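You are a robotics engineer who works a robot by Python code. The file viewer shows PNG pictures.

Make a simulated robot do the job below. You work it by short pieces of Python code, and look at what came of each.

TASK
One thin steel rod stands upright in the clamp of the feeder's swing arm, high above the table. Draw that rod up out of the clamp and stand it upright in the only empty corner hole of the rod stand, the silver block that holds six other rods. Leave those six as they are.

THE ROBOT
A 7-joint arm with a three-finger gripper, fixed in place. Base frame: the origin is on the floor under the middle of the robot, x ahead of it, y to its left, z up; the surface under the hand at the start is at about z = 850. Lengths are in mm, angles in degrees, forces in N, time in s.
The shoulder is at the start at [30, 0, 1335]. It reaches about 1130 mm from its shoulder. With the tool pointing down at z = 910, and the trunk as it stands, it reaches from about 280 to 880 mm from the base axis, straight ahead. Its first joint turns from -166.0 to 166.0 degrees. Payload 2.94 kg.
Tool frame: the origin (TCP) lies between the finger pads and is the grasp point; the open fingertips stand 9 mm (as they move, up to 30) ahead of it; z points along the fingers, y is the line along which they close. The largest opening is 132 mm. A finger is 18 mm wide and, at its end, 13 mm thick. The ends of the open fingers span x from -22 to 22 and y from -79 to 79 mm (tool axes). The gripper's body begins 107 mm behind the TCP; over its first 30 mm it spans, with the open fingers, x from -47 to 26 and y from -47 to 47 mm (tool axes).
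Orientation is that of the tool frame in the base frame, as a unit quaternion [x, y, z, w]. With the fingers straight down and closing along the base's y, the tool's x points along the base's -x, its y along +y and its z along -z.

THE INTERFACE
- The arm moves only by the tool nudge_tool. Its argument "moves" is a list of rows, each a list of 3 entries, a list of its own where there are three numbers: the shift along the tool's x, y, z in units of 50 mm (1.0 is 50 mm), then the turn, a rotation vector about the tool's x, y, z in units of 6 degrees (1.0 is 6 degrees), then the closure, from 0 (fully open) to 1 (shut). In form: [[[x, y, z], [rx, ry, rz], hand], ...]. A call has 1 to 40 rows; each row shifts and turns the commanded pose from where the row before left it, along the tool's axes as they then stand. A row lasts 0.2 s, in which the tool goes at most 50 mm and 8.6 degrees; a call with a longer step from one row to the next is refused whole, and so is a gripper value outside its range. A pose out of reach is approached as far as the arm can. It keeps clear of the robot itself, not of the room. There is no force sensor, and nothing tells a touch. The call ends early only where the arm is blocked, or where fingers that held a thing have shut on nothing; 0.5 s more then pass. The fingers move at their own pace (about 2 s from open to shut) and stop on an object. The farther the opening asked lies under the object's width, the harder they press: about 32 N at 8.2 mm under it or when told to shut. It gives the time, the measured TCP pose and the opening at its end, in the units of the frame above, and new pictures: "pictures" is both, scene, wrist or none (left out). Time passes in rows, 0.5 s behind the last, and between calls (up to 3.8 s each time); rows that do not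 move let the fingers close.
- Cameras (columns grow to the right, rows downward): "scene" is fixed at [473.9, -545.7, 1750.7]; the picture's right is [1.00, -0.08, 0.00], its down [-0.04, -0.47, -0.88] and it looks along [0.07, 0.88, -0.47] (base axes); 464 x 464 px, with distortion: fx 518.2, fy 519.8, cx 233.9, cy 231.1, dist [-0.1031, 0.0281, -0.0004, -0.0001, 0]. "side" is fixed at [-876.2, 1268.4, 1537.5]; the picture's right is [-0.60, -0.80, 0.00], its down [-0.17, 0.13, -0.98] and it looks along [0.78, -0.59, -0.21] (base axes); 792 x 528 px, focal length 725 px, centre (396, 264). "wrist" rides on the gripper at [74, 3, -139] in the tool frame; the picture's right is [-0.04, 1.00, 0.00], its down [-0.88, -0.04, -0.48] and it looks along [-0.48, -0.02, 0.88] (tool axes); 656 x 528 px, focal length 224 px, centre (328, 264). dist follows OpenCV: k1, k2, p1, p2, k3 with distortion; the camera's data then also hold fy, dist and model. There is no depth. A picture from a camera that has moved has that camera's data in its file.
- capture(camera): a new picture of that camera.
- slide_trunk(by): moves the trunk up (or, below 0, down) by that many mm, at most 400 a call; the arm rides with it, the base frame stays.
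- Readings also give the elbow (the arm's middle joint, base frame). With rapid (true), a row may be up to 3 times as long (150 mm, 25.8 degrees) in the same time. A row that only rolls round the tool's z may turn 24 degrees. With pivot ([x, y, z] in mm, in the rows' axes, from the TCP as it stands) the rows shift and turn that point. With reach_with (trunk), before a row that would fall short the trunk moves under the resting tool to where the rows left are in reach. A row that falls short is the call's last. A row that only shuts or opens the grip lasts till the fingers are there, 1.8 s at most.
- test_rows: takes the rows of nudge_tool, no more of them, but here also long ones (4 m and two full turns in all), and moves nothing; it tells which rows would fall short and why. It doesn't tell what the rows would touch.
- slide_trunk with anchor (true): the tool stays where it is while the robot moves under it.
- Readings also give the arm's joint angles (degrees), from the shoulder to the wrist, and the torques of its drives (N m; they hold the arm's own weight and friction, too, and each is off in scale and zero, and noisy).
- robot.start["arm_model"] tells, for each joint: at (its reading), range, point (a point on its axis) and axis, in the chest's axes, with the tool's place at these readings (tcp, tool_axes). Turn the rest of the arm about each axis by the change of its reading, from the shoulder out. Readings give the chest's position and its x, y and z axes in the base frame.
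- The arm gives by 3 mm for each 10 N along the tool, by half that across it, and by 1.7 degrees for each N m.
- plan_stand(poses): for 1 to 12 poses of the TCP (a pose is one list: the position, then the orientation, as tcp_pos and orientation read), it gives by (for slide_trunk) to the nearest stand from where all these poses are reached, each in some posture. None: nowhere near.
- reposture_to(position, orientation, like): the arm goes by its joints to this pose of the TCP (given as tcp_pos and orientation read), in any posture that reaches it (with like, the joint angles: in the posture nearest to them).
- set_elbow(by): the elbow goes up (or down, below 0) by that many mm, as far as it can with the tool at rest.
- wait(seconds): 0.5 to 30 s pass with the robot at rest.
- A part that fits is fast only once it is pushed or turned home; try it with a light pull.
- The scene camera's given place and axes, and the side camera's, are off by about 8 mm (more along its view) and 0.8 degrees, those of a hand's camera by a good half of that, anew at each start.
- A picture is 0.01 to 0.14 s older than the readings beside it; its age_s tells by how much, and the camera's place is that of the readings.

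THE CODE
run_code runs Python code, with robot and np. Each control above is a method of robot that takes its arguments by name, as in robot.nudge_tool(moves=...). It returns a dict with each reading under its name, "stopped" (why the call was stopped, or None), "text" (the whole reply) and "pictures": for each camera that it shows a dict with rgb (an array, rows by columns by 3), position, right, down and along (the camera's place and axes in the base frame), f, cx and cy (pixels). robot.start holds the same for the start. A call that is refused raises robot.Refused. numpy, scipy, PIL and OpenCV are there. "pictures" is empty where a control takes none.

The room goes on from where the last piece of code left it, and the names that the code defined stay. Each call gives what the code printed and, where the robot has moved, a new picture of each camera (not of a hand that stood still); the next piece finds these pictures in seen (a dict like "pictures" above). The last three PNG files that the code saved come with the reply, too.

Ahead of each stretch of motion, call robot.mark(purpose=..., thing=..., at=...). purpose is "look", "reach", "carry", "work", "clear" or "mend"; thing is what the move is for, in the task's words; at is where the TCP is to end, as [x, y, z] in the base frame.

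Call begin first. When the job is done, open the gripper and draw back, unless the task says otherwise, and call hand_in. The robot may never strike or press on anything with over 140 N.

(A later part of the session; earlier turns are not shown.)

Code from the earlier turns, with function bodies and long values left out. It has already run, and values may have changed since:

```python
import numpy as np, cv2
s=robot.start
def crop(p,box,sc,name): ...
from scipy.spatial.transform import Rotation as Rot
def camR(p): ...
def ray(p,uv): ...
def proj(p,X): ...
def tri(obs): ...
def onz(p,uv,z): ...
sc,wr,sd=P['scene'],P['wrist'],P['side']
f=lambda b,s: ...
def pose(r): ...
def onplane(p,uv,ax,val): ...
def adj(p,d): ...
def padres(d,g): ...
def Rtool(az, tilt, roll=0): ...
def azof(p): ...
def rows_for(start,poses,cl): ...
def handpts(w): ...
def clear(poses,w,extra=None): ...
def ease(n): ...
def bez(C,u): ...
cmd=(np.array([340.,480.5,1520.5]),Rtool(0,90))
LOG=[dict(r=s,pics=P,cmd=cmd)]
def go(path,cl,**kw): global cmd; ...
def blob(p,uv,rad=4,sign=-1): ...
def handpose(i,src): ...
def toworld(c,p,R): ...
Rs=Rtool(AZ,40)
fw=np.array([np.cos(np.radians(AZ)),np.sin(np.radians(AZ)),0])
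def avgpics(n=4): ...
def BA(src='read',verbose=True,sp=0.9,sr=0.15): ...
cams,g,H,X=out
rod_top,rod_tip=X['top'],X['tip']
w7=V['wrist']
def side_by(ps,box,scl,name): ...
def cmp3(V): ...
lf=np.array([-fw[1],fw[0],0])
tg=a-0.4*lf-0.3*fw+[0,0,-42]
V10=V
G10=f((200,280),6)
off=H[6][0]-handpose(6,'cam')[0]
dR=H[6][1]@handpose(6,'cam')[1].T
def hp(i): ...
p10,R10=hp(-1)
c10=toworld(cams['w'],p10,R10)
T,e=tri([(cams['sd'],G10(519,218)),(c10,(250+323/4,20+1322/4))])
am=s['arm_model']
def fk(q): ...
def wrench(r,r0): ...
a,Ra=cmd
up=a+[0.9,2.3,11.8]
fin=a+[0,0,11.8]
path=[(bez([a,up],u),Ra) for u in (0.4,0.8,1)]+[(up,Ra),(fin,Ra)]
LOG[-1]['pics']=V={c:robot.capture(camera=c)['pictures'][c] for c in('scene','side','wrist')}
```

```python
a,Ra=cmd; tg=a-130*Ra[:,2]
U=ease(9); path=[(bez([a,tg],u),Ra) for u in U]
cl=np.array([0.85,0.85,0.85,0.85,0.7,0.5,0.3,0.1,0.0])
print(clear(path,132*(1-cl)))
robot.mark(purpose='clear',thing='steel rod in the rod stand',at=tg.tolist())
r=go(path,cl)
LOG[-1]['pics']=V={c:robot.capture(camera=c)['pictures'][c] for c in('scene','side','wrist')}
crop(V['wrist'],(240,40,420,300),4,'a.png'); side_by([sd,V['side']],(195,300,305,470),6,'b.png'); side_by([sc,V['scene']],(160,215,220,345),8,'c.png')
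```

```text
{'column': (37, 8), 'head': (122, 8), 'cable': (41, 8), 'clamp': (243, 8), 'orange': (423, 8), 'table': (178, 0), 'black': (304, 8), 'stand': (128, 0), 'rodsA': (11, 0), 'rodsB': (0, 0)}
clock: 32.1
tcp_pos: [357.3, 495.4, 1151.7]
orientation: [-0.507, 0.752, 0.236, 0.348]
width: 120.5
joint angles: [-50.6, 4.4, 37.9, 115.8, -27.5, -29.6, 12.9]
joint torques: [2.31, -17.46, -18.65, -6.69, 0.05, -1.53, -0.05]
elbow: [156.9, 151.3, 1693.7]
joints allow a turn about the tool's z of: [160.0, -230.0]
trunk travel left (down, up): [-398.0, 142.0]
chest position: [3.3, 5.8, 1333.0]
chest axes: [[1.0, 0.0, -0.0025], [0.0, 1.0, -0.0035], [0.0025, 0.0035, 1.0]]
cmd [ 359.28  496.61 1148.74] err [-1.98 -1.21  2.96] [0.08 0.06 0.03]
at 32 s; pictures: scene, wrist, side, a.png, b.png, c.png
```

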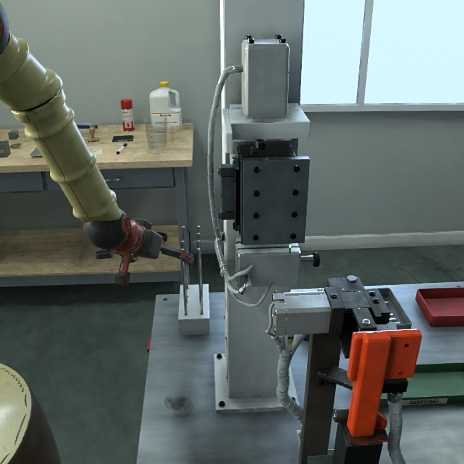

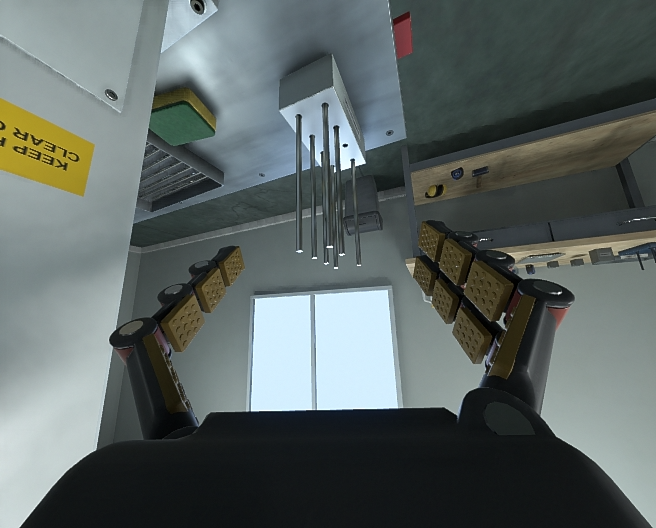

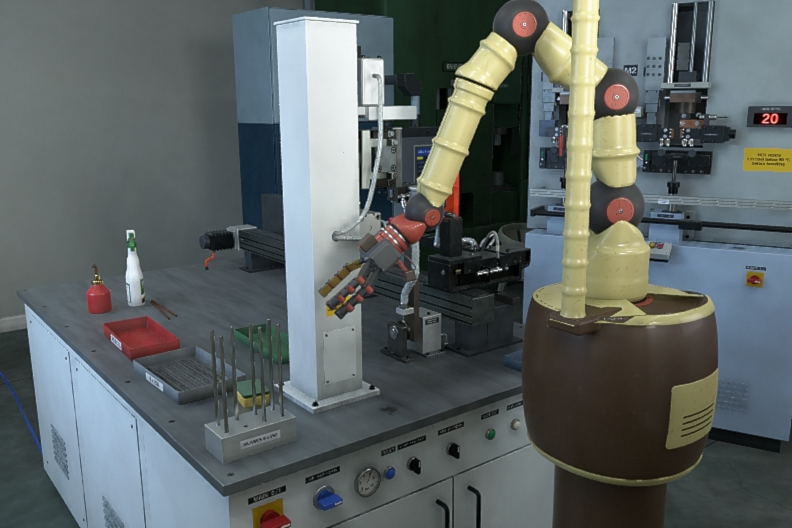

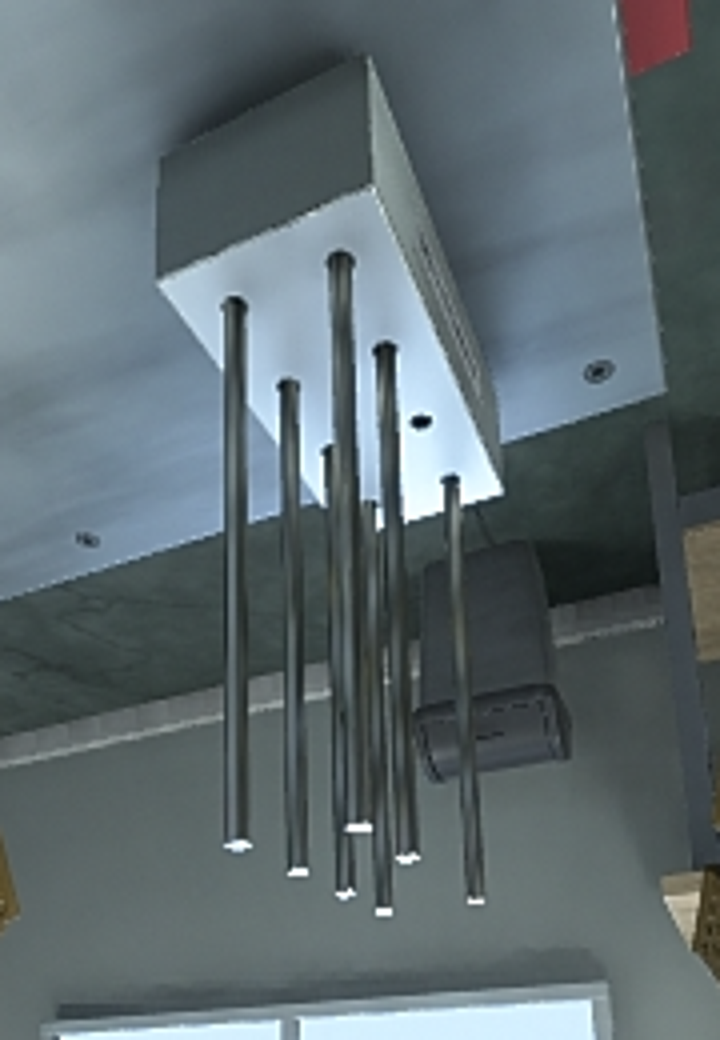

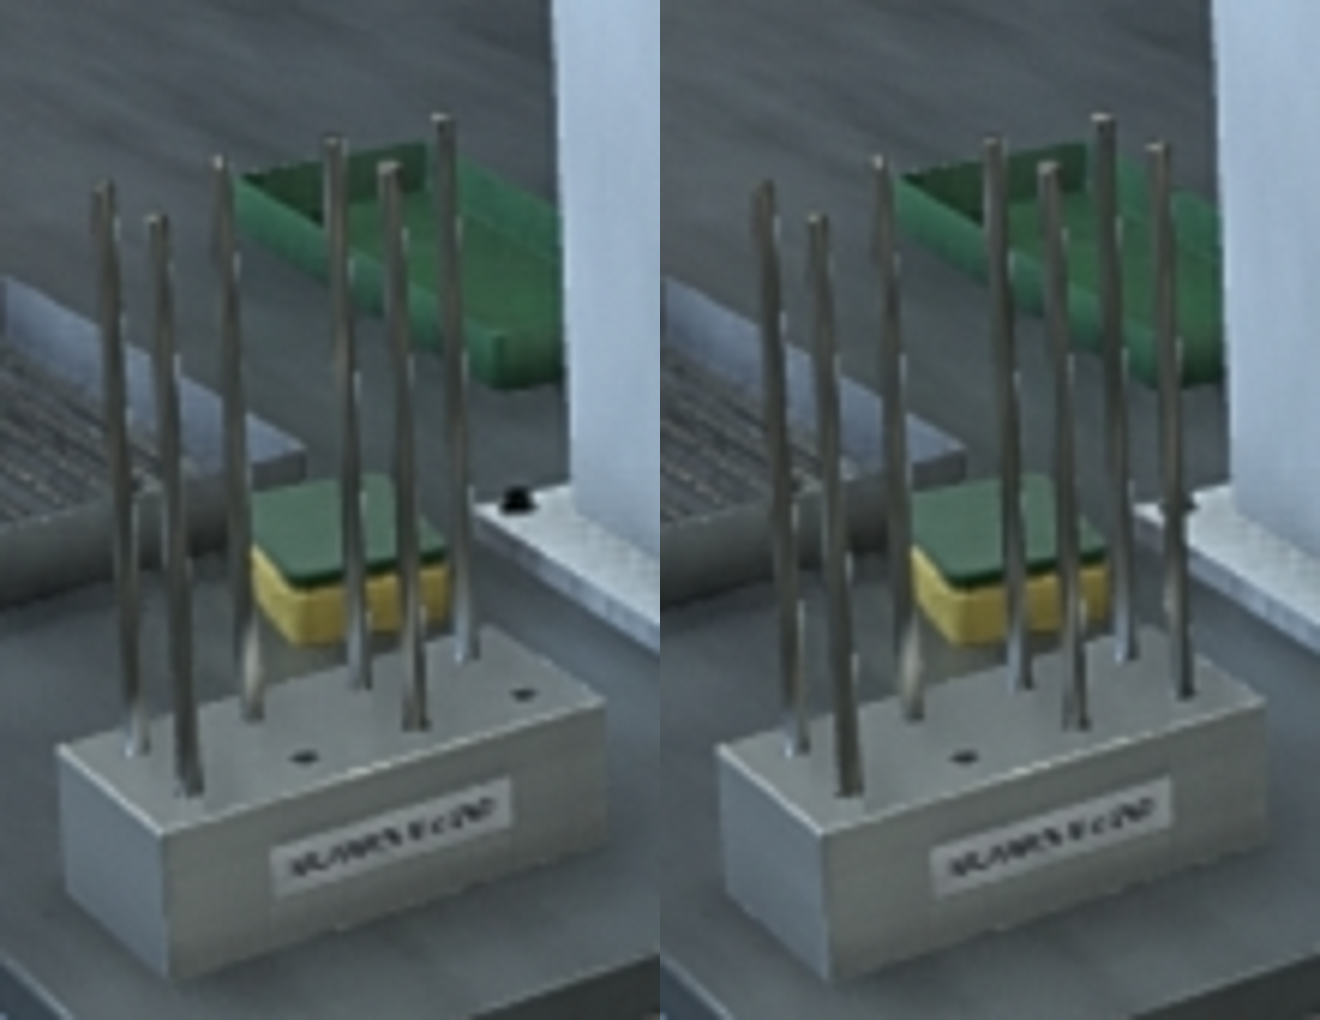

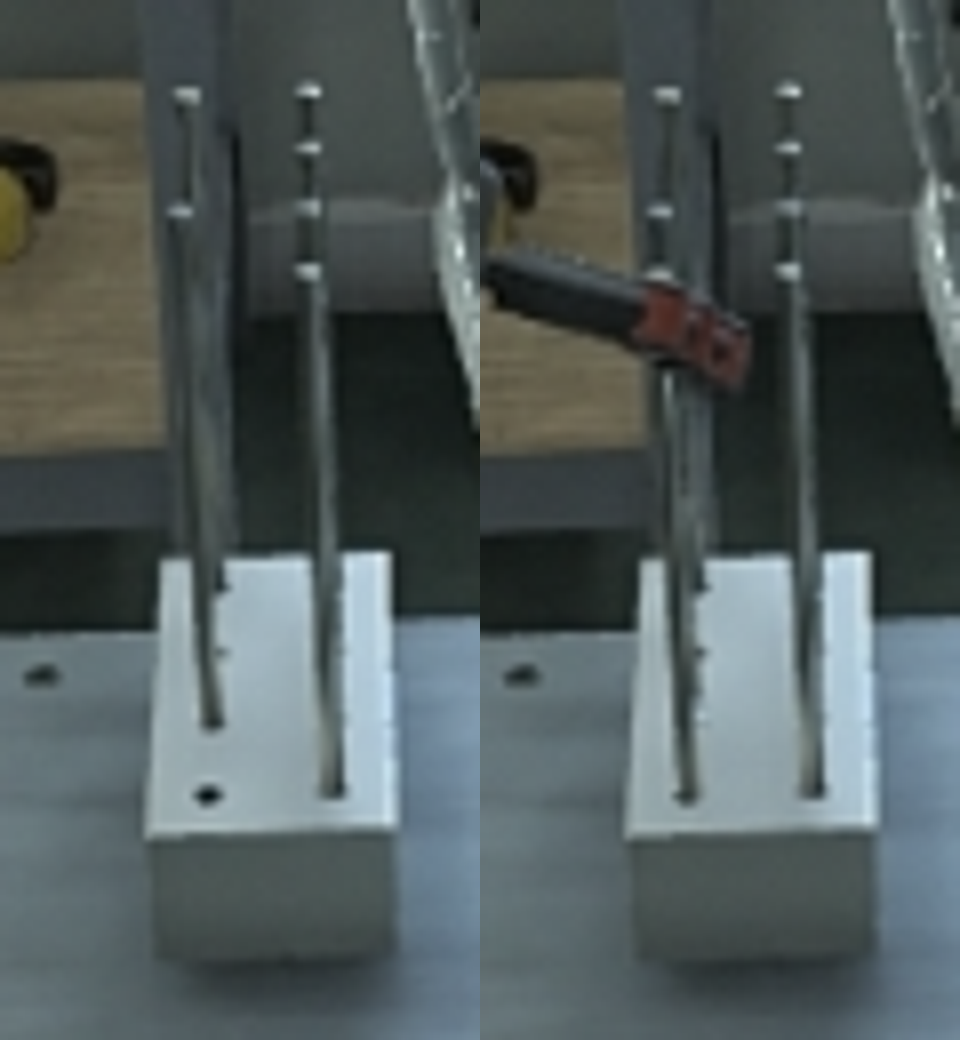

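```python
cw=toworld(cams['w'],*hp(-1))
T,e=tri([(cams['sd'],(195+(1156-660)/6,300+146/6)),(cams['sc'],(160+(659-480)/8,215+274/8)),(cw,(240+358/4,40+828/4))])
d=T-X['hole']; print(T,e,d,'lean',np.degrees(np.arctan2(np.hypot(*d[:2]),d[2])),'neighbour',X['tfr']-X['hfr'])
```

```text
[ 398.56  598.54 1107.24] [array([-0.3, -0.3]), array([-0.1, -0.1]), array([-0. , -0.8])] [  0.77   1.56 202.11] lean 0.4929641430290637 neighbour [  0.13   0.14 202.57]
at 32 s; pictures: none, as the robot has not moved
```

Request:
hand_in()

```text
Handed in.
```

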